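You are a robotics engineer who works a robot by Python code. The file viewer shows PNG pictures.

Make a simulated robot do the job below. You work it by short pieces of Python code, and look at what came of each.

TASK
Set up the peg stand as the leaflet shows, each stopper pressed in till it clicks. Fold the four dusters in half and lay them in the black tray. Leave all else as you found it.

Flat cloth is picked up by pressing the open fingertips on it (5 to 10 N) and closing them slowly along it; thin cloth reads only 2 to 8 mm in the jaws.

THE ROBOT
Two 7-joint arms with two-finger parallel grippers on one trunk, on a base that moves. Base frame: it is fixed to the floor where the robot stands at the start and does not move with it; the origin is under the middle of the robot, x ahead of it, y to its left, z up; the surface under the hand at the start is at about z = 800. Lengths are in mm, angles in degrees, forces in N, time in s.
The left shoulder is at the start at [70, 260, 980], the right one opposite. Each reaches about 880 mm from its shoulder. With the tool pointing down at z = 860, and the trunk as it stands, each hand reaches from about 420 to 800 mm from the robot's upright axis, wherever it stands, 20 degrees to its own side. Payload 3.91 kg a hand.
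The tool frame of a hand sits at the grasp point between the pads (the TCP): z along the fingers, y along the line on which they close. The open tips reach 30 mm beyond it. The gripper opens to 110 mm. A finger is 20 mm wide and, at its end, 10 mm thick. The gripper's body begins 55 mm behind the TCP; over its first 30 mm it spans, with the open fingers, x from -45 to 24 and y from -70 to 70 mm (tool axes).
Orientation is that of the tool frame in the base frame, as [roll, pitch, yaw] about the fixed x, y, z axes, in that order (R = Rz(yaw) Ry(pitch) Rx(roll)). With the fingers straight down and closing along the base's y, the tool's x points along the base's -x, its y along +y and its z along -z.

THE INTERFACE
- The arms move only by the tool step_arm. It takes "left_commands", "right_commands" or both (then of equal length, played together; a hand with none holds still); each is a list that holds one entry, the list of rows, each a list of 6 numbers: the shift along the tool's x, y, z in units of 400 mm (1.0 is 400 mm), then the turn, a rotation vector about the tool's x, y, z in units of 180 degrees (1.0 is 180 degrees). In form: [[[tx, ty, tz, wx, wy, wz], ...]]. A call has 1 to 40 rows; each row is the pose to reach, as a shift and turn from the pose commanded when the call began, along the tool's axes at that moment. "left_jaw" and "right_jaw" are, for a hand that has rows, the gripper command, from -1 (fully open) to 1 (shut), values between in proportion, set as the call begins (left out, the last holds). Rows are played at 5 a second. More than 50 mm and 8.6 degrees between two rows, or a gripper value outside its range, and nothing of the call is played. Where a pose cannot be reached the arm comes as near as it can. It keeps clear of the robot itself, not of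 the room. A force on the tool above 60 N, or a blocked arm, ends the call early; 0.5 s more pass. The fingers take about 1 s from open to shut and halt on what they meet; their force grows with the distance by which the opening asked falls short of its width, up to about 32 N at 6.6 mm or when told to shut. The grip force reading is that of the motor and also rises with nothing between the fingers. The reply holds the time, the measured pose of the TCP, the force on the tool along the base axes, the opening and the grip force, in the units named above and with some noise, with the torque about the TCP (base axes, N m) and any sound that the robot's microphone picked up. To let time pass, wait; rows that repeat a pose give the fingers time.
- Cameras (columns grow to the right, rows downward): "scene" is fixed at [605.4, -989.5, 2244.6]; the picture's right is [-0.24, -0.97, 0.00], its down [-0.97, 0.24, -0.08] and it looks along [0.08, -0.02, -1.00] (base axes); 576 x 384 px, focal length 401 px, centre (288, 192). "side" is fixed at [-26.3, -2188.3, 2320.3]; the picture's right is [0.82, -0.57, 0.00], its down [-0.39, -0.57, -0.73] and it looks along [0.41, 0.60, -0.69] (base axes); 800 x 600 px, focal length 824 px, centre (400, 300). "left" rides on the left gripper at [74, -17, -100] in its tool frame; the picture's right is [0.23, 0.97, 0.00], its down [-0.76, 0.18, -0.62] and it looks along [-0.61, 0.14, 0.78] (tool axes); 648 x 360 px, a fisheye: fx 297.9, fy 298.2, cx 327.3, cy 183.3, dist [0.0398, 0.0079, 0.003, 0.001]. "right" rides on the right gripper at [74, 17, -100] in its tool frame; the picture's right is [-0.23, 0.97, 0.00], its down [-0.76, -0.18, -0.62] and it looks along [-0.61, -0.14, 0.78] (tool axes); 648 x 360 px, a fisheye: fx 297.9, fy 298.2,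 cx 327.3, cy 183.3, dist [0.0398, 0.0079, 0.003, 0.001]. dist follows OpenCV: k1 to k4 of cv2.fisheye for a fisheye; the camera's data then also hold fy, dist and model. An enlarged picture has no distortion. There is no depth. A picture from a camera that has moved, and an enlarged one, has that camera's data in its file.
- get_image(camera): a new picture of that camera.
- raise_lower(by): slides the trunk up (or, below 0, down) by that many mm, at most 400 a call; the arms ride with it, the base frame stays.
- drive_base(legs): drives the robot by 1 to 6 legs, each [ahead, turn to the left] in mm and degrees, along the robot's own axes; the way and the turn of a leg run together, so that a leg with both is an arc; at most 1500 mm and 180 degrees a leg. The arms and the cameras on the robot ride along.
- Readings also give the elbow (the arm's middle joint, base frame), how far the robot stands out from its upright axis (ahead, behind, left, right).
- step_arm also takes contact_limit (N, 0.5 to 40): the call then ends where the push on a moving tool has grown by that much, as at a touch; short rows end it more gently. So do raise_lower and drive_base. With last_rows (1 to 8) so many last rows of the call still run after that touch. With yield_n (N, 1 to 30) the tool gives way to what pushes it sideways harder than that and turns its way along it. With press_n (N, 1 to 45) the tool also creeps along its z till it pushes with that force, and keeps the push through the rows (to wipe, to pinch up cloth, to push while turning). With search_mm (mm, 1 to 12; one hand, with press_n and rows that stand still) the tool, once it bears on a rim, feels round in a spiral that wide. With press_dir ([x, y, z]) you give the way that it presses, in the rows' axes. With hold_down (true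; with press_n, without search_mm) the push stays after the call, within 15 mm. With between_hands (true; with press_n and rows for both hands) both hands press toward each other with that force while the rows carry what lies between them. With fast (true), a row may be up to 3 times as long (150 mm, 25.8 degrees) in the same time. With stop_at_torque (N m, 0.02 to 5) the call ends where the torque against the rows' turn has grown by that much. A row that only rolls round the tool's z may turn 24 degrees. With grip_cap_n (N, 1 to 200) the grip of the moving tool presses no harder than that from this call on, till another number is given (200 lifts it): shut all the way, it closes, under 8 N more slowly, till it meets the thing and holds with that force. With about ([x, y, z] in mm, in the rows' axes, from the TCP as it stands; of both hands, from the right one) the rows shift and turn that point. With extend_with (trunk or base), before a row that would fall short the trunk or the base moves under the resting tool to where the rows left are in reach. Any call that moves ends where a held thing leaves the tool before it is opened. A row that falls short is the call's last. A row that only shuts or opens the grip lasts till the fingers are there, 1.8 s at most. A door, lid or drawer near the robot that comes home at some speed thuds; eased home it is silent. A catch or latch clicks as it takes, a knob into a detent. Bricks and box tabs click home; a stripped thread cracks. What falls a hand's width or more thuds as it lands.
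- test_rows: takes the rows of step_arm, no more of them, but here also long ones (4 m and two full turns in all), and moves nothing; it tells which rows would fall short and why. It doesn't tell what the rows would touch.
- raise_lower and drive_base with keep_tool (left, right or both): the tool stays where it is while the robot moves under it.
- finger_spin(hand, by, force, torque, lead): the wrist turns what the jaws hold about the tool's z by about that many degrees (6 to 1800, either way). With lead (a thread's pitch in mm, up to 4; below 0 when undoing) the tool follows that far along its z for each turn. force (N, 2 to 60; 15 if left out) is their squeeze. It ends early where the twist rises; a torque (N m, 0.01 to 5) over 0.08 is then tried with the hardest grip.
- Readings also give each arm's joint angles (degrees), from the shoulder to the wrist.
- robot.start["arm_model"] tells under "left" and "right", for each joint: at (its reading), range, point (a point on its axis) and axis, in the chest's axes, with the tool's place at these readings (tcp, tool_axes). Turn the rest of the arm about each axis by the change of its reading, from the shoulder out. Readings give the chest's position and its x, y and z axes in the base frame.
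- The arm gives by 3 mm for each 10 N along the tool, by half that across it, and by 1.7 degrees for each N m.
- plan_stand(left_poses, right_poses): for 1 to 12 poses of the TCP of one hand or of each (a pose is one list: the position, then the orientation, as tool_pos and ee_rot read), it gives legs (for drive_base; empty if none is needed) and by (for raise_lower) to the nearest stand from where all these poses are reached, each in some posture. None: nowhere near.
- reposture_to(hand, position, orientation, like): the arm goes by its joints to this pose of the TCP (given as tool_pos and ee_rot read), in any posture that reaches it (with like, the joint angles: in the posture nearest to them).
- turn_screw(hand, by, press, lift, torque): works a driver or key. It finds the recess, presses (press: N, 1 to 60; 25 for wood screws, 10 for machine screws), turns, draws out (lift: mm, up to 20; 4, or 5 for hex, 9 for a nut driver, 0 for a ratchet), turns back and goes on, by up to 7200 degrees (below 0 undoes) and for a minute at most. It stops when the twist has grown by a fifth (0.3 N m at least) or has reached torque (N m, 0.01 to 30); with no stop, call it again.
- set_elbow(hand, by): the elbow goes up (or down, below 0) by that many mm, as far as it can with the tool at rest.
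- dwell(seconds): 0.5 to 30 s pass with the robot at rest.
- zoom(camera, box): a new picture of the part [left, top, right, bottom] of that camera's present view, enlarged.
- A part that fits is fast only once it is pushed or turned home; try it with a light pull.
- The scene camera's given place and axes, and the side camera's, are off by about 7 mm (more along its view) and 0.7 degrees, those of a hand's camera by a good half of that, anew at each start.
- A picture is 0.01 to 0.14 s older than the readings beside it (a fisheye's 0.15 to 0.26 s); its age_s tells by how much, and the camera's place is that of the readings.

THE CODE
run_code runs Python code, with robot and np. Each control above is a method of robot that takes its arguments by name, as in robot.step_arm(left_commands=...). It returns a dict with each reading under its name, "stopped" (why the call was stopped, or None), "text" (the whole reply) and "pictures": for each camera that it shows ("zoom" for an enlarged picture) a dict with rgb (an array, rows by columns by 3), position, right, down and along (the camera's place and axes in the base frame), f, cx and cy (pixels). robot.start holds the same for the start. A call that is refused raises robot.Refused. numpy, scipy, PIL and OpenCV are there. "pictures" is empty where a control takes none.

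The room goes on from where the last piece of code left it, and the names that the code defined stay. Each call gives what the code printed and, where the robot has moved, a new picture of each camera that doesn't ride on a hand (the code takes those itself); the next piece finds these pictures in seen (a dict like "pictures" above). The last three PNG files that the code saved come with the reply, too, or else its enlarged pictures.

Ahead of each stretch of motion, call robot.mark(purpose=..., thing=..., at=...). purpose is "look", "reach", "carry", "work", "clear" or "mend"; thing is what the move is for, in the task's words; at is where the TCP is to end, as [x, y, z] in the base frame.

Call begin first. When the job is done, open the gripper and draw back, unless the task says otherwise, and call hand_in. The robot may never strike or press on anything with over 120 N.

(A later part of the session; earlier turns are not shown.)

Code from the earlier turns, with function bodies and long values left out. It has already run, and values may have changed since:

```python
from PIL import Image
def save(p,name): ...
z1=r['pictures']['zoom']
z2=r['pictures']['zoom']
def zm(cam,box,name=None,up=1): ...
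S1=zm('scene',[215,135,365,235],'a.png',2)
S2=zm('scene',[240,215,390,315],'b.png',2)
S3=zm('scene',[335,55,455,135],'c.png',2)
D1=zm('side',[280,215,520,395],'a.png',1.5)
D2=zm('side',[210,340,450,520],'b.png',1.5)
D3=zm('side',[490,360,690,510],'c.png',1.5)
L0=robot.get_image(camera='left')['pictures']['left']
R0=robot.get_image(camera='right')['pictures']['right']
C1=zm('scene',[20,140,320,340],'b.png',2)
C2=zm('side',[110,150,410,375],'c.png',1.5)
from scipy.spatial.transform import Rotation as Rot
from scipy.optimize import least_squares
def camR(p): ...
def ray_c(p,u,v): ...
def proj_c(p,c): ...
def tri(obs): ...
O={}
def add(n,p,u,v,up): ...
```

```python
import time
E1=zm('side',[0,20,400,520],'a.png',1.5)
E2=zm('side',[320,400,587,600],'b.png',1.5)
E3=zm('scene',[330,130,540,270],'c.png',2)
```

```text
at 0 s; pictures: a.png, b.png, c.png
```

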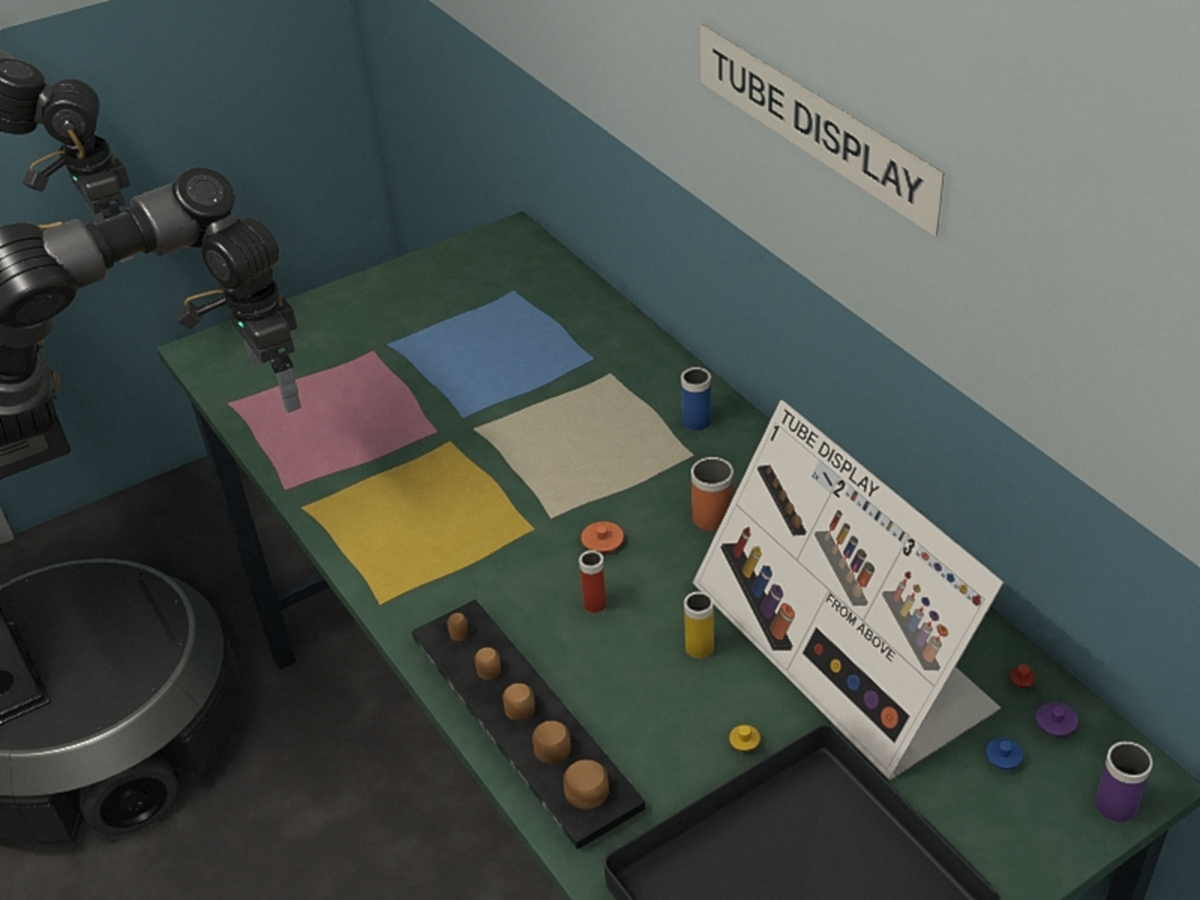

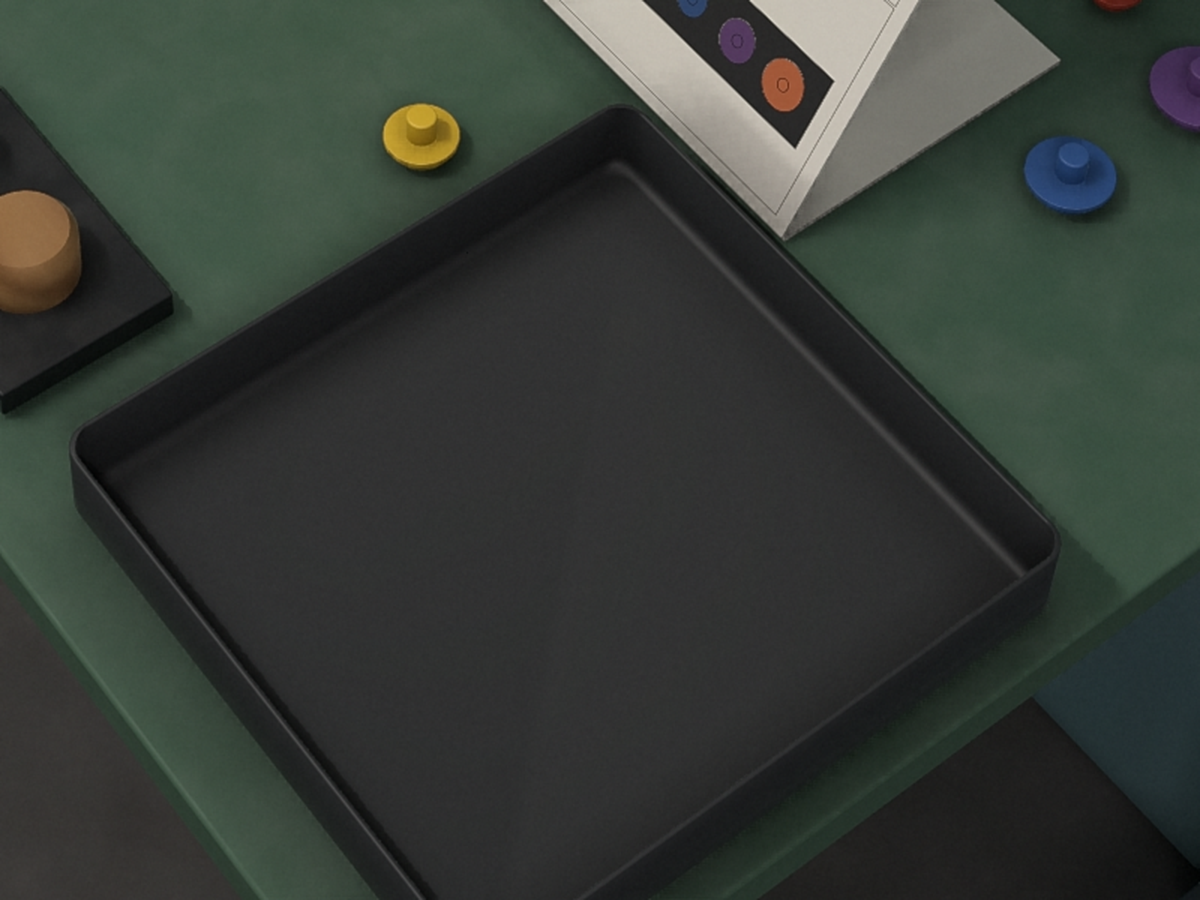

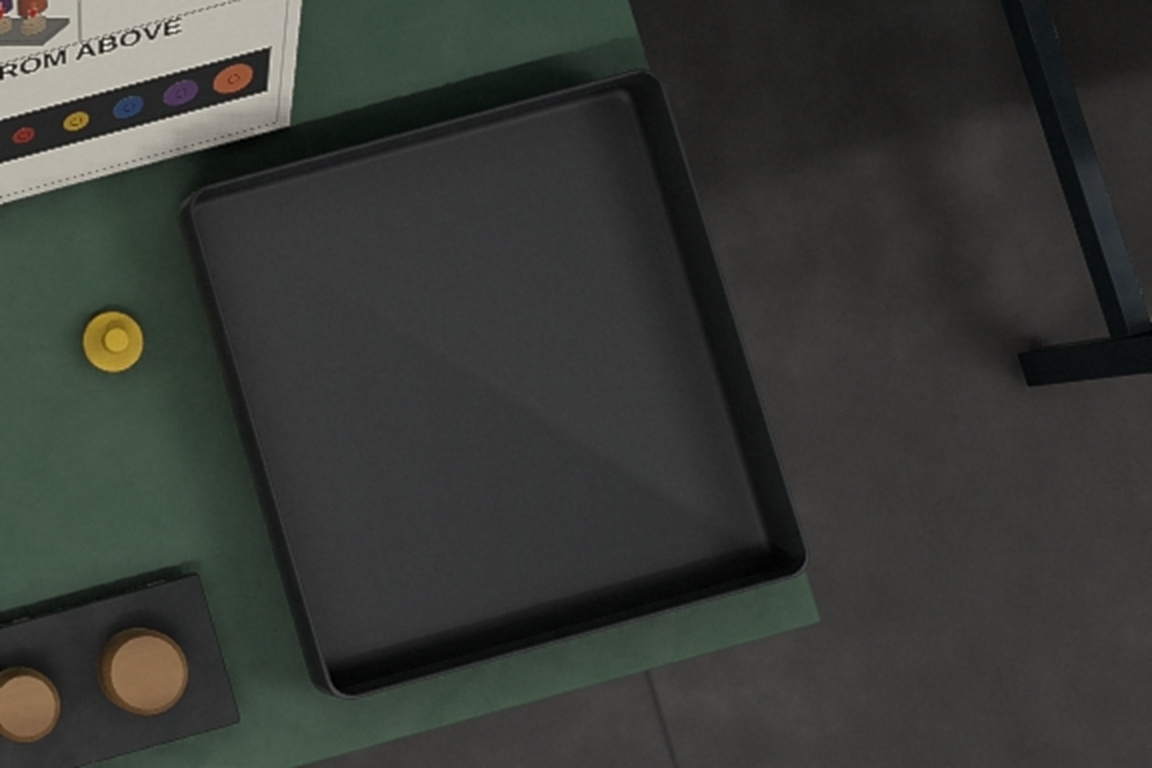

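```python
AM=robot.start['arm_model']
def fk(h,q,pts=False):
    m=AM[h]; R=np.eye(3); t=np.zeros(3); P=[];A=[]
    for i in range(7):
        p=np.array(m['point'][i]); a=np.array(m['axis'][i]); a=a/np.linalg.norm(a)
        P.append(R@p+t); A.append(R@a)
        Ri=Rot.from_rotvec(a*np.radians(q[i]-m['at'][i])).as_matrix()
        t=R@(p-Ri@p)+t; R=R@Ri
    X=R@np.array(m['tcp'])+t; T=R@np.array(m['tool_axes']).T
    return (X,T,np.array(P),np.array(A)) if pts else (X,T)
for h in ['left','right']:
    X,T,P,A=fk(h,[0]*7,True); print(h,X,'\n',np.round(T,2).tolist(),'\n',P,'\n',np.round(A,2).tolist())
def onz(p,u,v,z):
    d=camR(p)@ray_c(p,u,v); o=np.array(p['position']); return o+d*(z-o[2])/d[2]
add('tr_fl',E3,192/1,196,2); add('tr_fl',E2,623,104,1.5)
add('tr_fr',E3,656,75,2); add('tr_fr',E2,1060,542,1.5)
add('tr_nl',E3,336,694,2); add('tr_nl',E2,70,443,1.5)
add('lf_br',E3,289,126,2); add('lf_br',E2,785,240,1.5)
add('lf_tr',S3,516,333,2); add('lf_tr',z2,615,295,1)
add('lf_tl',z1,21,154,1); add('lf_tl',z2,293,31,1)
for n in ['tr_fl','tr_fr','tr_nl','lf_br','lf_tr','lf_tl']: print(n,*tri(O[n]))
print('tray nr',onz(E3,803/2,570/2,835),'table nr',onz(E3,819/2,621/2,785),'table nl',onz(E1,159/1.5,349/1.5,782),'fl',onz(E1,522/1.5,211/1.5,788))
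print('leg',onz(E1,285/1.5,668/1.5,0),'rack',onz(E3,1025/2,370/2,0), 'foot',onz(D3,396/1.5,320/1.5,792))
for z in (0,100,200,250): print(z,'wheel',onz(E1,128/1.5,797/1.5,z),'col',onz(E1,47/1.5,700/1.5,z),onz(E1,225/1.5,640/1.5,z))
E4=zm('side',[0,30,240,210],'a.png',1.5)
E5=zm('side',[0,200,240,500],'b.png',1.5)
```

```text
left [  70.1  260.4 -878.1] 
 [[-1.0, -0.0, 0.0], [-0.0, 1.0, -0.0], [-0.0, -0.0, -1.0]] 
 [[  69.9  188.     0. ]
 [  69.9  260.4   -0. ]
 [  69.9  260.4 -113.5]
 [ 101.   260.3 -378.5]
 [  70.1  260.3 -610.6]
 [  70.1  260.3 -688.1]
 [  70.1  260.3 -743.1]] 
 [[0.0, -1.0, 0.0], [1.0, 0.0, 0.0], [-0.0, 0.0, 1.0], [0.0, -1.0, 0.0], [1.0, 0.0, 0.0], [0.0, -1.0, 0.0], [-0.0, 0.0, 1.0]]
right [  70.  -260.1 -877.8] 
 [[-1.0, -0.0, -0.0], [-0.0, 1.0, -0.0], [0.0, -0.0, -1.0]] 
 [[  69.9 -187.6    0.1]
 [  69.9 -259.9    0.1]
 [  69.9 -259.9 -113.4]
 [ 101.  -260.  -378.3]
 [  70.  -260.  -610.4]
 [  70.  -260.1 -687.8]
 [  69.9 -260.  -742.8]] 
 [[0.0, -1.0, 0.0], [-1.0, -0.0, -0.0], [0.0, -0.0, -1.0], [0.0, -1.0, 0.0], [-1.0, -0.0, -0.0], [0.0, -1.0, 0.0], [-0.0, -0.0, -1.0]]
tr_fl [  740.5 -1303.1   839.4] [np.float64(0.9), np.float64(0.9)]
tr_fr [  747.5 -1614.7   842.9] [np.float64(3.5), np.float64(3.5)]
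tr_nl [  410.4 -1312.3   834.3] [np.float64(0.6), np.float64(0.6)]
lf_br [  777.  -1389.2   793.5] [np.float64(3.0), np.float64(3.0)]
lf_tr [  927.8 -1383.2  1058.2] [np.float64(1.4), np.float64(1.4)]
lf_tl [ 914.9 -964.2 1058. ] [np.float64(1.7), np.float64(1.7)]
tray nr [  414.8 -1621.3   835. ] table nr [  373.3 -1644.8   785. ] table nl [326.7  10.5 782. ] fl [1040.6   32.8  788. ]
leg [356.9 -61.5   0. ] rack [  443.7 -2271.9     0. ] foot [  972.6 -1382.4   792. ]
0 wheel [ -10.6 -193.8    0. ] col [-67.9 128.7   0. ] [283.7  80.6   0. ]
100 wheel [ -11.3 -279.7  100. ] col [-66.1  28.9 100. ] [270.3 -17.2 100. ]
200 wheel [ -12.  -365.7  200. ] col [-64.3 -71.  200. ] [ 257.  -114.9  200. ]
250 wheel [ -12.3 -408.7  250. ] col [ -63.4 -120.9  250. ] [ 250.3 -163.8  250. ]
at 0 s; pictures: a.png, b.png
```

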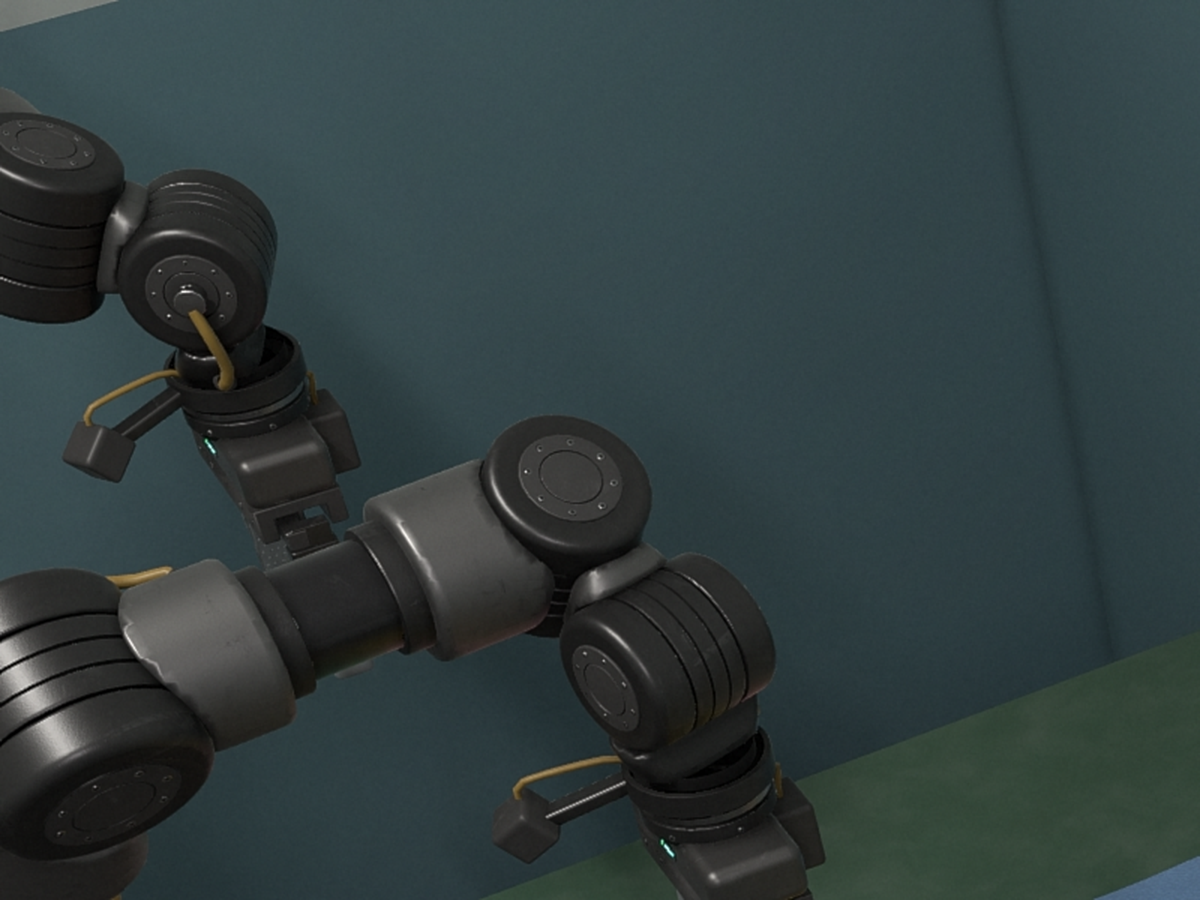

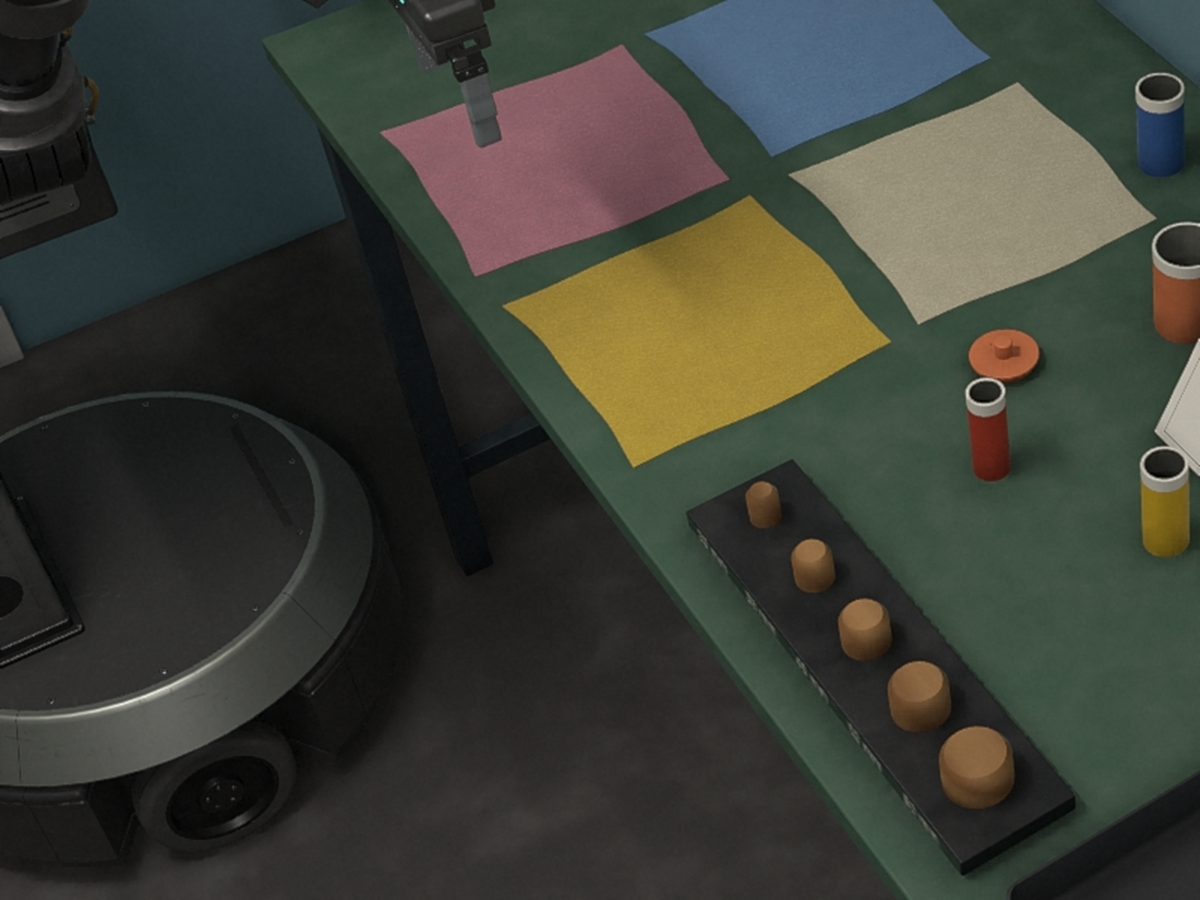

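```python
for n,uv in dict(pk_nr=(140,97),pk_nl=(425,131),pk_fl=(412,404),ye_nl=(97,100),ye_fl=(162,347),be_nr=(25,341),t_bl=(112,555),tab_nl=(750,128)).items(): add(n,L0,*uv,2)
for n,uv in dict(ye_nl=(645,784),ye_nr=(300,911),ye_fr=(452,1163),ye_fl=(729,1106),pk_nr=(729,758),pk_nl=(1102,730),pk_fl=(1054,1047),pk_fr=(767,1093),be_nl=(744,1144),be_nr=(472,1185),bl_nr=(781,1136),b_nl=(219,959),b_fl=(277,1068)).items(): add(n,R0,uv[0],uv[1]-720,2)
add('tab_nl',E1,159,349,1.5)
for p in (S1,S2,S3,C1,E3,z1): p['cam']='scene'
for p in (D1,D2,D3,C2,E1,E2,z2): p['cam']='side'
L0['cam']='left';R0['cam']='right'
CAL={c:np.zeros(6) for c in ['scene','side','left','right']}
def pose_of(p,cal=None):
    c=(cal or CAL)[p['cam']]; R=camR(p)
    return np.array(p['position'])+R@c[:3], R@Rot.from_rotvec(np.radians(c[3:])).as_matrix()
def project(p,X,cal=None):
    o,R=pose_of(p,cal); return proj_c(p,(np.atleast_2d(X)-o)@R)
def onz(p,u,v,z):
    o,R=pose_of(p); d=R@ray_c(p,u,v); return o+d*(z-o[2])/d[2]
def grp(n):
    if n[:3] in('bl_','be_','pk_','ye_') or n.startswith('tab_'): return 'table'
    return {'t_':'tube','k_':'knob','p_':'peg','b_':'board'}.get(n[:2],n)
names=[n for n in O if len(O[n])>1]; groups=sorted({grp(n) for n in names})
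def ba():
    X0=np.array([tri(O[n])[0] for n in names]); Z0=[np.mean([X0[i,2] for i,n in enumerate(names) if grp(n)==g]) for g in groups]
    cams=list(CAL)
    def unpack(x):
        cal={c:x[6*i:6*i+6] for i,c in enumerate(cams)}; Z=dict(zip(groups,x[24:24+len(groups)])); XY=x[24+len(groups):].reshape(-1,2); return cal,Z,XY
    def f(x):
        cal,Z,XY=unpack(x); r=[]
        for c in cams:
            s=(5,0.45) if c in('scene','side') else (2.5,0.25)
            r+=list(cal[c][:3]/s[0])+list(cal[c][3:]/s[1])
        for i,n in enumerate(names):
            X=np.r_[XY[i],Z[grp(n)]]
            for p,u,v in O[n]: r+=list((project(p,X,cal)[0]-[u,v])/(0.8 if p['cam'] in('scene','side') else 0.6))
        return np.array(r)
    s=least_squares(f,np.r_[np.zeros(24),Z0,X0[:,:2].ravel()],loss='soft_l1',x_scale='jac')
    cal,Z,XY=unpack(s.x); print('rms',np.sqrt(np.mean(s.fun**2))); return cal,Z,{n:np.r_[XY[i],Z[grp(n)]] for i,n in enumerate(names)}
CAL,Z,P=ba()
for c in CAL: print(c,np.round(CAL[c],2).tolist())
print({k:round(v,1) for k,v in Z.items()})
for n in P: print(n,P[n])
r=robot.plan_stand(right_poses=[[380,-200,880,180,0,180]]); print(r)
```

```text
rms 0.7901550430551241
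scene [0.89, 8.91, -7.78, 0.37, 0.09, -0.06]
side [-0.92, -2.96, -0.48, 0.02, 0.05, 0.41]
left [-1.62, -1.71, -0.65, 0.08, -0.42, -0.13]
right [2.26, 0.92, 3.96, 0.0, 0.13, -0.07]
{'board': np.float64(817.4), 'knob': np.float64(824.8), 'lf_bl': np.float64(803.0), 'lf_br': np.float64(801.9), 'lf_tl': np.float64(1063.7), 'lf_tr': np.float64(1064.2), 'peg': np.float64(850.4), 'table': np.float64(800.1), 'tr_fl': np.float64(848.1), 'tr_fr': np.float64(851.6), 'tr_nl': np.float64(845.9), 'tube': np.float64(889.2)}
bl_fl [ 904.3 -195.7  800.1]
bl_fr [ 918.7 -444.   800.1]
bl_nr [ 667.3 -457.1  800.1]
bl_nl [ 651.7 -209.3  800.1]
be_fl [ 920.4 -493.9  800.1]
be_fr [ 918.5 -742.3  800.1]
be_nr [ 666.4 -738.3  800.1]
be_nl [ 667.8 -489.2  800.1]
pk_fl [ 625.9 -213.4  800.1]
pk_fr [ 618.4 -463.2  800.1]
pk_nr [ 368.  -452.6  800.1]
ye_fl [ 624.  -495.2  800.1]
ye_fr [ 635.  -744.2  800.1]
ye_nr [ 383.7 -752.5  800.1]
ye_nl [ 372.2 -503.2  800.1]
pk_nl [ 372.7 -204.7  800.1]
t_or [ 865.  -870.9  889.2]
t_ye [  704.8 -1072.5   889.2]
t_re [ 630.2 -923.2  889.2]
t_bl [ 968.6 -676.3  889.2]
t_pu [  982.1 -1577.4   889.2]
k_or [ 703.8 -823.6  824.8]
k_ye [  661.4 -1239.3   824.8]
k_re [ 1020.8 -1367.3   824.8]
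k_pu [ 1008.2 -1444.1   824.8]
k_bl [  915.2 -1446.2   824.8]
p_re [ 443.5 -880.9  850.4]
p_ye [ 445.6 -960.8  850.4]
p_bl [  447.5 -1041.    850.4]
p_pu [  449.9 -1120.9   850.4]
p_or [  452.1 -1200.9   850.4]
b_fl [ 490.5 -836.1  817.4]
b_nl [ 392.8 -837.9  817.4]
b_nr [  403.8 -1256.3   817.4]
b_fr [  501.9 -1253.4   817.4]
tab_fr [ 1089.3 -1628.6   800.1]
lf_bl [ 762.6 -971.1  803. ]
tr_fl [  738.1 -1305.3   848.1]
tr_fr [  745.  -1616.7   851.6]
tr_nl [  408.5 -1313.8   845.9]
lf_br [  775.4 -1391.6   801.9]
lf_tr [  925.8 -1386.1  1064.2]
lf_tl [ 914.3 -966.8 1063.7]
tab_nl [327.2   7.6 800.1]
{'stopped': None, 'text': 'legs: []\nby: 0.0', 'legs': [], 'by': 0.0, 'pictures': {}}
at 0 s; pictures: scene, side
```

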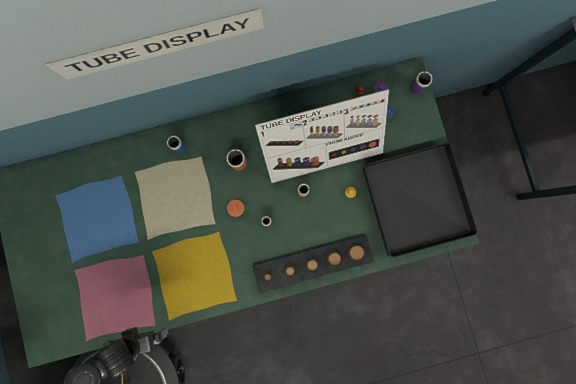

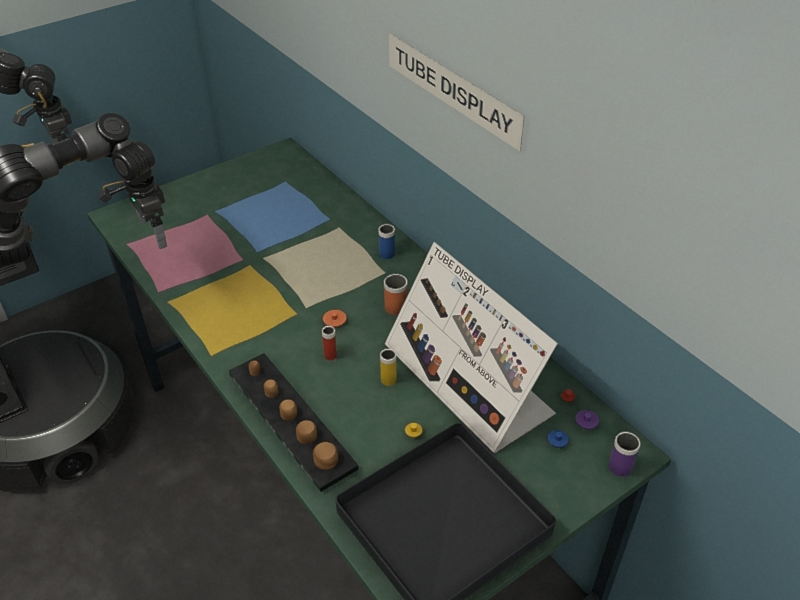

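```python
ST=dict(robot.start)
def upd(r):
    for k,v in r.items():
        if k not in('pictures',): ST[k]=v
    return r
def cur(h):
    return np.array(ST[h+'_tool_pos'],float), Rot.from_euler('xyz',ST[h+'_ee_rot'],degrees=True).as_matrix()
def Rz(a): return Rot.from_euler('z',a,degrees=True).as_matrix()
RD=np.diag([-1.,1,-1])
def Rt(yaw,tilt=0,roll=0):
    # yaw: way the hand faces (camera on the opposite side); tilt>0: fingers lean toward that way
    return Rz(yaw)@Rot.from_euler('y',-tilt,degrees=True).as_matrix()@Rot.from_euler('x',roll,degrees=True).as_matrix()@RD
def rows_of(p0,R0,poses):
    return [list(R0.T@(np.array(p)-p0)/400)+list(Rot.from_matrix(R0.T@R).as_rotvec()/np.pi) for p,R in poses]
def jaw(w): return float(np.clip(1-2*w/110,-1,1))
def to_now(stand,p,R,dz=0):
    x,y,a=stand; x1,y1,a1=ST['robot x, y, heading']
    M=Rz(a1-a); return M@(np.array(p,float)-[x,y,0])+[x1,y1,-dz], M@R
def test(h,poses,stand=None,dz=0):
    if stand is not None: poses=[to_now(stand,p,R,dz) for p,R in poses]
    p0,R0=cur(h)
    return robot.test_rows(**{h+'_commands':[rows_of(p0,R0,poses)]})['text']
A=(140,-560,-76)
def up(n,z): return np.r_[P[n][:2],z]
for dz in (60,):
  for t,pg,yw in [('t_bl','p_bl',-60),('t_or','p_or',-70),('t_re','p_re',-80),('t_ye','p_ye',-80)]:
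    print(dz,t,test('left',[(up('p_re',1040),Rt(-88)),(up(t,1000),Rt(yw)),(up(t,880),Rt(yw)),(up(t,1010),Rt(yw)),(up(pg,1010),Rt(-88)),(up(pg,895),Rt(-88))],A,dz))
```

```text
60 t_bl left hand would fall short: row 1, 2, 3, 4, 5, 6 (row 1: joint 1, 7 at its end (1 is at the shoulder); short by 75.0 mm and 3.0 degrees; another posture of the arm reaches the last pose; with extend_with the robot looks for a place from which the rows are in reach)
60 t_or left hand would fall short: row 1, 2, 3, 4, 5, 6 (row 1: joint 1, 7 at its end (1 is at the shoulder); short by 75.0 mm and 3.0 degrees; another posture of the arm reaches the last pose; with extend_with the robot looks for a place from which the rows are in reach)
60 t_re left hand would fall short: row 1, 2, 3, 4, 5, 6 (row 1: joint 1, 7 at its end (1 is at the shoulder); short by 75.0 mm and 3.0 degrees; the last pose is in reach with the trunk moved by -150.0 mm; with extend_with the robot looks for a place from which the rows are in reach)
60 t_ye left hand would fall short: row 1, 2, 3, 4, 5, 6 (row 1: joint 1, 7 at its end (1 is at the shoulder); short by 75.0 mm and 3.0 degrees; another posture of the arm reaches the last pose; with extend_with the robot looks for a place from which the rows are in reach)
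at 0 s; pictures: scene, side
```

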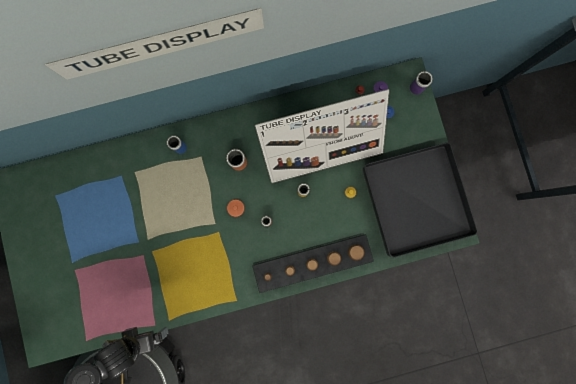

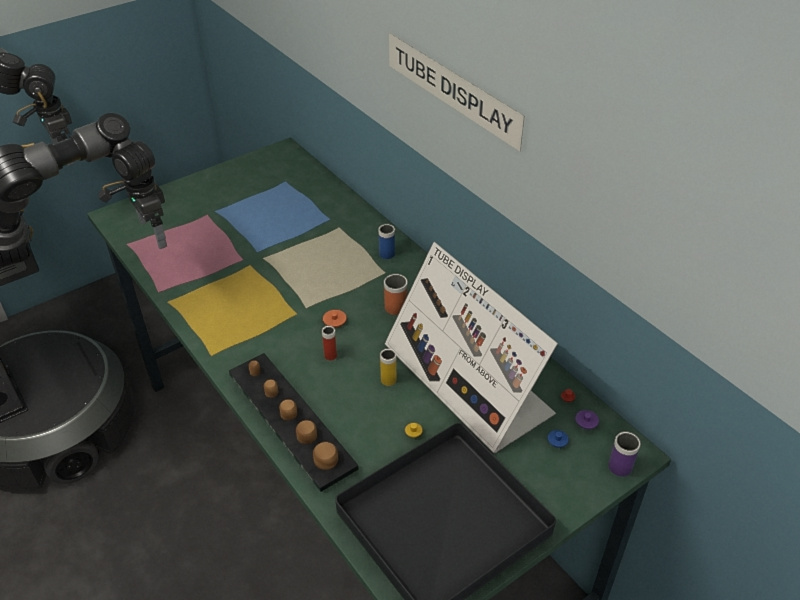

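```python
LIM=np.array(AM['left']['range'],float)
_M={}
for h in AM:
    m=AM[h]; ax=np.array(m['axis'],float); ax/=np.linalg.norm(ax,axis=1)[:,None]
    K=np.array([[[0,-a[2],a[1]],[a[2],0,-a[0]],[-a[1],a[0],0]] for a in ax])
    _M[h]=(np.array(m['point'],float),ax,K,K@K,np.array(m['at'],float),np.array(m['tcp'],float),Rot.from_matrix(np.array(m['tool_axes']).T).as_matrix())
def fkb(h,Q):
    pt,ax,K,K2,at,tcp,T0=_M[h]; Q=np.atleast_2d(Q); n=len(Q); R=np.tile(np.eye(3),(n,1,1)); t=np.zeros((n,3)); Ps=[];As=[]
    for i in range(7):
        Ps.append(R@pt[i]+t); As.append(R@ax[i]); a=np.radians(Q[:,i]-at[i])
        Ri=np.eye(3)+np.sin(a)[:,None,None]*K[i]+(1-np.cos(a))[:,None,None]*K2[i]
        t=np.einsum('nij,nj->ni',R,pt[i]-Ri@pt[i])+t; R=R@Ri
    return R@tcp+t,R@T0,np.stack(Ps,1),np.stack(As,1)
def ikb(h,p,R,Q,it=60):
    Q=np.array(np.atleast_2d(Q),float)
    for _ in range(it):
        X,T,Ps,As=fkb(h,Q); e=np.c_[(p-X)/300,Rot.from_matrix(R@T.transpose(0,2,1)).as_rotvec()]
        J=np.concatenate([np.cross(As,X[:,None]-Ps)/300,As],2).transpose(0,2,1)
        for k in range(2):
            dq=np.einsum('nji,nj->ni',J,np.linalg.solve(J@J.transpose(0,2,1)+1e-3*np.eye(6),e[...,None])[...,0])
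            blk=((Q<=LIM[:,0]+1e-6)&(dq<0))|((Q>=LIM[:,1]-1e-6)&(dq>0)); J=J*(~blk)[:,None,:]
        dq/=np.maximum(1,np.abs(dq).max(1)/0.35)[:,None]
        Q=np.clip(Q+np.degrees(dq),LIM[:,0],LIM[:,1])
    X,T,Ps,As=fkb(h,Q); ok=(np.linalg.norm(p-X,axis=1)<0.5)&(Rot.from_matrix(R@T.transpose(0,2,1)).magnitude()<0.005)
    return Q,ok,Ps
rng=np.random.default_rng(0)
def sols(h,p,R,n=300):
    Q,ok,Ps=ikb(h,np.array(p,float),R,rng.uniform(LIM[:,0],LIM[:,1],(n,7))); return Q[ok],Ps[ok]
def rel(stand,zc,p,R):
    M=Rz(-stand[2]); return M@(np.array(p,float)-[stand[0],stand[1],zc]),M@R
def show(h,p,R,k=6):
    Q,Ps=sols(h,p,R)
    if not len(Q): print('  none'); return
    mg=np.minimum(Q-LIM[:,0],LIM[:,1]-Q).min(1); keep=[]
    for i in np.argsort(-mg):
        if all(np.abs(Q[i]-Q[j]).max()>35 for j in keep): keep.append(i)
    for i in keep[:k]: print('  ',np.round(Q[i]),'elbow',np.round(Ps[i,3]),'margin',round(mg[i]))
for p in [(400,200,-150),(630,250,-150),(350,500,-150),(310,775,-150),(420,100,-200)]:
    for yw in (0,-90,90):
        print(p,yw); show('left',p,Rt(yw),4)
```

```text
(400, 200, -150) 0
   [ 115.   33.  -96.  133.  -81.   20. -169.] elbow [377. 438. 136.] margin 3
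   [ 140.   21. -136.  133.  -44.   20. -169.] elbow [320. 379. 260.] margin 3
(400, 200, -150) -90
   [ 138.   23. -133.  133.  -47.   20.  101.] elbow [324. 387. 252.] margin 11
   [115.  32. -97. 133. -80.  20. 101.] elbow [375. 438. 139.] margin 4
(400, 200, -150) 90
   [ 136.   25. -129.  133.  -51.   20.  -79.] elbow [331. 397. 239.] margin 11
   [113.  33. -93. 133. -83.  20. -79.] elbow [380. 439. 127.] margin 1
(630, 250, -150) 0
   [ 119.   17. -132.   73.  -67.   36.  143.] elbow [403. 347. 160.] margin 15
   [ 123.  -16.  142.   76.   57.   40. -147.] elbow [394. 173. 178.] margin 5
(630, 250, -150) -90
   [ 119.   17. -132.   73.  -67.   36.   53.] elbow [403. 347. 160.] margin 15
   [120. -18. 136.  74.  63.  37. 127.] elbow [398. 165. 166.] margin 5
(630, 250, -150) 90
   [ 118.   17. -131.   72.  -68.   35. -127.] elbow [404. 348. 157.] margin 16
   [122. -17. 140.  75.  59.  39. -55.] elbow [395. 170. 174.] margin 6
(350, 500, -150) 0
   [121.  -2.  99. 125.  65.  21. 145.] elbow [397. 275. 193.] margin 19
   [-10. 122.   4. 126. -65.  21. 134.] elbow [135. 581. 193.] margin 18
   [143.   6. 126. 126.  28.  23. 142.] elbow [309. 328. 288.] margin 18
   [-14. 144. -19. 126. -30.  23. 137.] elbow [171. 490. 285.] margin 3
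(350, 500, -150) -90
   [121.  -2.  99. 125.  65.  21.  55.] elbow [397. 275. 192.] margin 19
   [-10. 123.   2. 126. -63.  21.  44.] elbow [136. 576. 200.] margin 18
   [142.   6. 125. 126.  29.  23.  52.] elbow [312. 326. 286.] margin 18
   [-15. 146. -20. 126. -28.  23.  47.] elbow [175. 484. 289.] margin 1
(350, 500, -150) 90
   [ 121.   -2.   99.  125.   66.   21. -125.] elbow [398. 275. 191.] margin 18
   [ 146.    8.  129.  126.   23.   23. -129.] elbow [295. 340. 296.] margin 18
   [ -10.  121.    5.  125.  -66.   21. -136.] elbow [135. 584. 189.] margin 18
   [ -14.  144.  -19.  126.  -30.   23. -133.] elbow [171. 491. 284.] margin 3
(310, 775, -150) 0
   [135.  40. 107.  75.  49.  44. 143.] elbow [267. 527. 186.] margin 29
   [-14. 123. -29.  74. -53.  42.  84.] elbow [143. 587. 179.] margin 24
   [149.  43. 121.  79.  13.  49. 123.] elbow [219. 536. 214.] margin 21
   [-26. 135. -52.  80.  -4.  50. 113.] elbow [197. 545. 217.] margin 12
(310, 775, -150) -90
   [136.  40. 107.  75.  48.  44.  53.] elbow [266. 527. 186.] margin 34
   [-14. 121. -26.  73. -58.  41.  -9.] elbow [140. 592. 172.] margin 26
   [153.  44. 126.  80.  -0.  50.  25.] elbow [201. 543. 217.] margin 17
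   [-21. 131. -45.  79. -22.  49.  12.] elbow [174. 559. 210.] margin 16
(310, 775, -150) 90
   [ 133.   40.  105.   74.   54.   42. -123.] elbow [273. 527. 178.] margin 30
   [ 147.   42.  119.   79.   19.   49. -144.] elbow [227. 533. 212.] margin 23
   [ -25.  134.  -50.   80.   -9.   50. -160.] elbow [191. 549. 216.] margin 12
   [-12. 115. -14.  67. -74.  33. 161.] elbow [131. 608. 142.] margin 10
(420, 100, -200) 0
   [ 130.    6. -132.  123.  -40.   16. -160.] elbow [374. 274. 227.] margin 12
   [ 107.   16.  -98.  122.  -79.   12. -164.] elbow [428. 334. 104.] margin 5
(420, 100, -200) -90
   [ 118.   13. -113.  122.  -62.   14.  107.] elbow [408. 319. 163.] margin 22
   [ 138.   -4. -147.  123.  -20.   17.  112.] elbow [340. 217. 263.] margin 0
(420, 100, -200) 90
   [ 120.   12. -117.  122.  -58.   15.  -72.] elbow [402. 312. 176.] margin 22
   [ 138.   -3. -146.  123.  -21.   17.  -68.] elbow [342. 221. 262.] margin 1
at 0 s; pictures: none, as the robot has not moved
```

```python
def fam(Q): return np.where(Q[:,1]>90,2,np.where(Q[:,2]<0,0,1))
LIM0=LIM.copy(); LIM[6]=[-1000,1000]
t0=time.time()
for z in (-100,-250):
    print('z',z,' cols: bearing',list(range(-90,121,15)))
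    out={0:[],1:[],2:[]}
    for rr in (250,350,450,550,620,660):
        row={0:[],1:[],2:[]}
        for b in range(-90,121,15):
            p=np.array([70+rr*np.cos(np.radians(b)),260+rr*np.sin(np.radians(b)),z])
            Q0=rng.uniform(LIM0[:,0],LIM0[:,1],(80,7)); Q,ok,Ps=ikb('left',p,Rt(0),Q0,40); Q=Q[ok]
            mg=np.minimum(Q-LIM[:,0],LIM[:,1]-Q).min(1) if len(Q) else np.array([]); F=fam(Q) if len(Q) else np.array([])
            for k in row: row[k].append('%3d'%mg[F==k].max() if (F==k).any() else '  .')
        for k in row: out[k].append('%d '%rr+' '.join(row[k]))
    for k in out: print(' fam',k); print('\n'.join(out[k]))
LIM[:]=LIM0; print(time.time()-t0)
```

```text
z -100  cols: bearing [-90, -75, -60, -45, -30, -15, 0, 15, 30, 45, 60, 75, 90, 105, 120]
 fam 0
250   .   .   .   .   .   .   .   .   .   .   .   .   .   .   .
350   0   4  13  16  16  16  16  11   3   .   .   .   .   .   .
450   .   .   4  15  13  23  15   9   4   .   .   .   .   .   .
550   .   .   .   2  12  15   8   4   2   .   .   .   .   .   .
620   .   .   .   .   0   1   .   .   .   .   .   .   .   .   .
660   .   .   .   .   .   3   5   3   6   0   0   5   3   .   .
 fam 1
250   .   .   .   .   .   .   .   .   .   .   .   .   .   .   .
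350   .   .   .   .   .   .   .   6   8  16  16  15  16  16   7
450   .   .   .   .   .   .   1  10  21  24  32  28  19   8   0
550   .   .   .   .   .   .   7  13  22  28  23  24  15   2   .
620   .   .   .   .   .   .   .   2   9  17  25  20   0   .   .
660   .   .   .   .   .   2   3   1   6   5   9  20   6   .   .
 fam 2
250   .   .   .   .   .   .   .   .   .   .   .   .   .   .   .
350   .   .   .   .   .   .   5  13  16  16  13  11   2  11   2
450   .   .   .   .   .   .   .   8  13  14  18  13   8  15   3
550   .   .   .   .   .   .   .   .   9  10  19  20  17  17   5
620   .   .   .   .   .   .   .   .   .   8  19  25  26  22  14
660   .   .   .   .   .   .   .   .   .   7  19  29  32  29  10
z -250  cols: bearing [-90, -75, -60, -45, -30, -15, 0, 15, 30, 45, 60, 75, 90, 105, 120]
 fam 0
250   .   .   .   .   .   .   .   .   .   .   .   .   .   .   .
350   .   .   4  14  15  15  14  14   9   .   .   .   .   .   .
450   .   .   .  12  24  24  18  17  12   2   .   .   .   .   .
550   .   .   .   2  14  18  16  14  13   5   .   .   .   .   .
620   .   .   .   .   2  12   9  13  11   7   4   0   .   .   .
660   .   .   .   .   .   6  16  16  15   .   .   .   2   .   .
 fam 1
250   .   .   .   .   .   .   .   .   .   .   .   .   .   .   .
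350   .   .   .   .   .   .   .   7  14  14  14  14  14  14  14
450   .   .   .   .   .   .   0  11  22  28  34  36  34  23   6
550   .   .   .   .   .   .   4  16  23  23  28  30  30  14   .
620   .   .   .   .   .   0  14  16  14  12  25  34  22   .   .
660   .   .   .   .   .  12  12   6  16  14  15  17  13  16   3
 fam 2
250   .   .   .   .   .   .   .   .   .   .   .   .   .   .   .
350   .   .   .   .   .   .   0   9  14  14  14  14  13  14  10
450   .   .   .   .   .   .   .   7  18  25  30  27  18  27   8
550   .   .   .   .   .   .   .   0   8  19  29  33  28  24  12
620   .   .   .   .   .   .   .   .   0   6  16  33  37  28  16
660   .   .   .   .   .   .   .   .   .   .   3  21  41  17  16
4.984748125076294
at 0 s; pictures: none, as the robot has not moved
```

```python
def short(t):
    return t[:230].replace('left hand would fall short','FS').replace('right hand would fall short','FS')
def tube_round(yb=-60,yp=-88):
    L=[]
    for t,pg,yw in [('t_bl','p_bl',yb),('t_or','p_or',yb),('t_ye','p_ye',yp),('t_re','p_re',yp)]:
        L.append([(up(t,1000),Rt(yw)),(up(t,880),Rt(yw)),(up(t,1000),Rt(yw)),(up(pg,1000),Rt(yp)),(up(pg,895),Rt(yp)),(up(pg,1000),Rt(yp))])
    return L
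for A in [(140,-560,-76),(170,-680,-45)]:
  for dz in (200,320,420):
    print('==',A,dz)
    x,y,a=A; pre=(np.array([x,y,0])+Rz(a)@np.array([430,150,1000]),Rt(a-40))
    for L in tube_round()[:2]:
        try: print(short(test('left',[pre]+L,A,dz)))
        except Exception as e: print(e)
```

```text
== (140, -560, -76) 200
FS: row 1, 2, 3, 4, 5, 6, 7 (row 1: joint 3, 7 at its end (1 is at the shoulder); short by 150.0 mm and 16.0 degrees; another posture of the arm reaches the last pose; with extend_with the robot looks for a
FS: row 1, 2, 3, 4, 5, 6, 7 (row 1: joint 3, 7 at its end (1 is at the shoulder); short by 150.0 mm and 16.0 degrees; another posture of the arm reaches the last pose; with extend_with the robot looks for a
== (140, -560, -76) 320
FS: row 1, 2, 3, 4, 5, 6, 7 (row 1: joint 3, 7 at its end (1 is at the shoulder); short by 189.0 mm and 16.0 degrees; another posture of the arm reaches the last pose; with extend_with the robot looks for a
FS: row 1, 2, 3, 4, 5, 6, 7 (row 1: joint 3, 7 at its end (1 is at the shoulder); short by 189.0 mm and 16.0 degrees; another posture of the arm reaches the last pose; with extend_with the robot looks for a
== (140, -560, -76) 420
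FS: row 1, 2, 3, 4, 5, 6, 7 (row 1: joint 3, 7 at its end (1 is at the shoulder); short by 226.0 mm and 16.0 degrees; another posture of the arm reaches the last pose; with extend_with the robot looks for a
FS: row 1, 2, 3, 4, 5, 6, 7 (row 1: joint 3, 7 at its end (1 is at the shoulder); short by 226.0 mm and 16.0 degrees; another posture of the arm reaches the last pose; with extend_with the robot looks for a
== (170, -680, -45) 200
FS: row 1, 2, 3, 4, 5, 6, 7 (row 1: joint 3, 7 at its end (1 is at the shoulder); short by 150.0 mm and 16.0 degrees; another posture of the arm reaches the last pose; with extend_with the robot looks for a
FS: row 1, 2, 3, 4, 5, 6, 7 (row 1: joint 3, 7 at its end (1 is at the shoulder); short by 150.0 mm and 16.0 degrees; no clear posture reaches the last pose from here; it does with the base 300.0 mm ahead a
== (170, -680, -45) 320
FS: row 1, 2, 3, 4, 5, 6, 7 (row 1: joint 3, 7 at its end (1 is at the shoulder); short by 189.0 mm and 16.0 degrees; another posture of the arm reaches the last pose; with extend_with the robot looks for a
FS: row 1, 2, 3, 4, 5, 6, 7 (row 1: joint 3, 7 at its end (1 is at the shoulder); short by 189.0 mm and 16.0 degrees; no clear posture reaches the last pose from here; it does with the tool turned by [-10.0
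== (170, -680, -45) 420
FS: row 1, 2, 3, 4, 5, 6, 7 (row 1: joint 3, 7 at its end (1 is at the shoulder); short by 226.0 mm and 16.0 degrees; another posture of the arm reaches the last pose; with extend_with the robot looks for a
FS: row 1, 2, 3, 4, 5, 6, 7 (row 1: joint 3, 7 at its end (1 is at the shoulder); short by 226.0 mm and 16.0 degrees; no clear posture reaches the last pose from here; it does with the tool turned by [-21.0
at 0 s; pictures: scene, side
```

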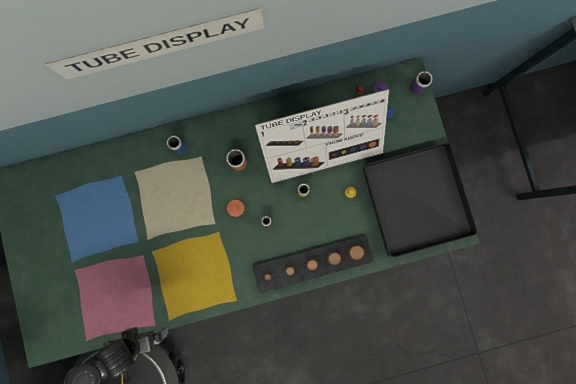

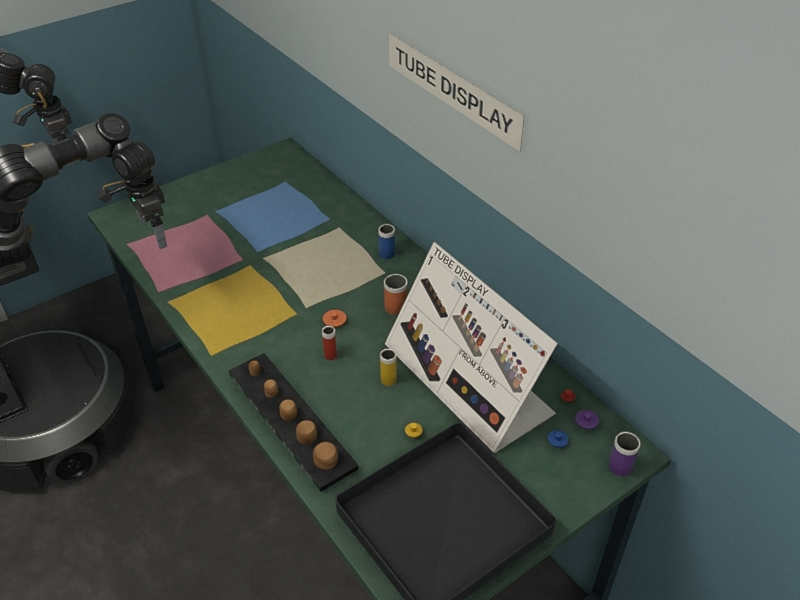

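```python
def margin(Q): return np.minimum(Q-LIM[:,0],LIM[:,1]-Q).min(-1)
LIM[6]=[-1000,1000]
for z in (-300,-380,-460,-540):
    print('z',z,' cols: bearing',list(range(-90,121,15)))
    out={0:[],1:[]}
    for rr in (250,350,450,550,600,640):
        row={0:[],1:[]}
        for b in range(-90,121,15):
            p=np.array([70+rr*np.cos(np.radians(b)),260+rr*np.sin(np.radians(b)),z])
            Q0=rng.uniform(LIM0[:,0],LIM0[:,1],(120,7)); Q,ok,Ps=ikb('left',p,Rt(0),Q0,40); Q=Q[ok]
            mg=margin(Q); F=np.where((Q[:,5]<0),0,np.where((Q[:,2]<0)&(Q[:,1]<90),1,2))
            for k in row: row[k].append('%3d'%mg[F==k].max() if (F==k).any() else '  .')
        for k in row: out[k].append('%d '%rr+' '.join(row[k]))
    print('\n'.join(a+'   |  '+b for a,b in zip(out[0],out[1])))
LIM[:]=LIM0
for p in [(400,200,-460),(630,250,-400),(350,500,-460)]:
    print(p); show('left',p,Rt(0),5)
```

```text
z -300  cols: bearing [-90, -75, -60, -45, -30, -15, 0, 15, 30, 45, 60, 75, 90, 105, 120]
250   .   .   .   .   .   .   .   .   .   .   .   .   .   .   .   |  250   .   .   .   .   .   .   .   .   .   .   .   .   .   .   .
350   .   .   2  16  17  17  17  17  17  17  17  17  17  17  17   |  350   .   .   .   .   .   .   .   .   .   .   .   .   .   .   .
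450   .   .   .   2   1   3   3   3   3   2   3   2   3   3   1   |  450   .   .   .  11  23  22  20  18  15   9   .   .   .   .   .
550   .   .   .   .   .   .   .   .   .   .   .   .   .   .   .   |  550   .   .   .   2  15  18  20  17  12  14   4   .   .   .   .
600   .   .   .   .   .   .   .   .   .   .   .   .   .   .   .   |  600   .   .   .   .   7  18  16  15  16  12   9   2   .   1   .
640   .   .   .   .   0  14  12  16  19  19  19  14  16  15  17   |  640   .   .   .   .   .   2   2   1   1   1   1   4  15   1   .
z -380  cols: bearing [-90, -75, -60, -45, -30, -15, 0, 15, 30, 45, 60, 75, 90, 105, 120]
250   .   .   3   6   6   6   6   5   5   6   6   6   6   6   6   |  250   .   .   .   .   .   .   .   .   .   .   .   .   .   .   .
350   .   .   4  12  23  23  22  18  20  22  24  24  24  24  24   |  350   .   .   .   .   .   .   .   .   .   .   .   .   .   .   .
450   .   .   .  11  22  22  16  23  21  20  25  25  25  24  22   |  450   .   .   .   7  12  19  17  17  11   0   .   .   .   .   .
550   .   .   .   1   8   4   7   8   8   5   8   5   7   1   7   |  550   .   .   .   0  14  23  23  22  21  21  20   .   .   .  10
600   .   .   .   .   2  13  15  12  13  12  14  14  12  12  12   |  600   .   .   .   .   4  19  15  21  20  19  18  25   .  17   0
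640   .   .   .   .   1  14  23  25  24  25  25  25  22  24  19   |  640   .   .   .   .   .   .   .   .   .   0   5  15  25   7   0
z -460  cols: bearing [-90, -75, -60, -45, -30, -15, 0, 15, 30, 45, 60, 75, 90, 105, 120]
250   .   .   8  17  17  17  17  17  17  17  17  17  17  17  17   |  250   .   .   .   .   .   .   .   .   .   .   .   .   .   .   .
350   .   .   5  16  23  24  25  27  26  32  34  33  32  33  33   |  350   .   .   .   .   .   .   .   .   .   .   .   .   .   .   .
450   4   4   4  11  22  26  25  26  28  28  36  18  15  13  36   |  450   .   .   .   1   5   4  10   6   3  12  11   .   .   .   .
550   .   .   .   0  12  15  17  17  17  17  17  17  16  18  16   |  550   .   .   .   .  12  23  23  25  27  30  34  45   .  34  20
600   .   .   .   .   5  17  28  31  31  31  31  31  30  30  20   |  600   .   .   .   .   .   9  13  16  20  16  28  35  44  24   5
640   .   .   .   .   .   .   .   .   .   .   .   .   .   .   .   |  640   .   .   .   .   .   .   .   .   .   .   .   .   .   .   .
z -540  cols: bearing [-90, -75, -60, -45, -30, -15, 0, 15, 30, 45, 60, 75, 90, 105, 120]
250  14  14  14  19  22  22  27  31  31  31  31  30  29  30  30   |  250   .   .   .   .   .   .   .   .   .   .   .   .   .   .   .
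350  14  14  13  19  24  27  26  23  36  40  46  45  44  44  40   |  350   .   .   .   .   .   .   .   .   .   .   .   .   .   .   .
450   6   6   8  11  23  27  31  30  35  39  41  34  18  18  37   |  450   .   .   .   .   2   4  10  13  13  20  46  58  59  46  15
550   .   .   .   0  10  21  31  36  37  36  37  36  37  37  29   |  550   .   .   .   .   3  17  28  30  32  31  35  44  47  39  24
600   .   .   .   .   .   .   .   .   .   .   .   .   .   .   .   |  600   .   .   .   .   .   .   .   .   .   .   .   .   .   .   .
640   .   .   .   .   .   .   .   .   .   .   .   .   .   .   .   |  640   .   .   .   .   .   .   .   .   .   .   .   .   .   .   .
(400, 200, -460)
   [ 65.  31. -96. 110. -79. -27. 168.] elbow [ 378.  428. -146.] margin 4
(630, 250, -400)
   [  89.   17. -124.   61.  -59.   15.  139.] elbow [439. 346. -26.] margin 23
   [  38.   -1.   -1.   71.    1. -109.    1.] elbow [ 327.  256. -280.] margin 6
   [  40.   -4.   13.   68.  -35. -110.   26.] elbow [ 336.  243. -271.] margin 5
   [  41.    3.  -17.   67.   40. -110.  -27.] elbow [ 339.  269. -268.] margin 5
   [  91.  -18.  130.   63.   54.   18. -140.] elbow [437. 166. -15.] margin 5
(350, 500, -460)
   [  73.   73. -112.  106.  -53.  -15.  119.] elbow [200. 613. -53.] margin 31
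   [ 46.  73. -77. 105. -64. -18. 116.] elbow [174. 614. -90.] margin 20
   [ 86.   9. 132. 106.  50. -14. 159.] elbow [438. 343. -43.] margin 13
   [ 19.  68. -37. 103. -78. -24. 111.] elbow [ 146.  603. -144.] margin 6
   [   5.    4.   40.  108.    0. -115.  -41.] elbow [ 126.  310. -372.] margin 0
at 0 s; pictures: none, as the robot has not moved
```

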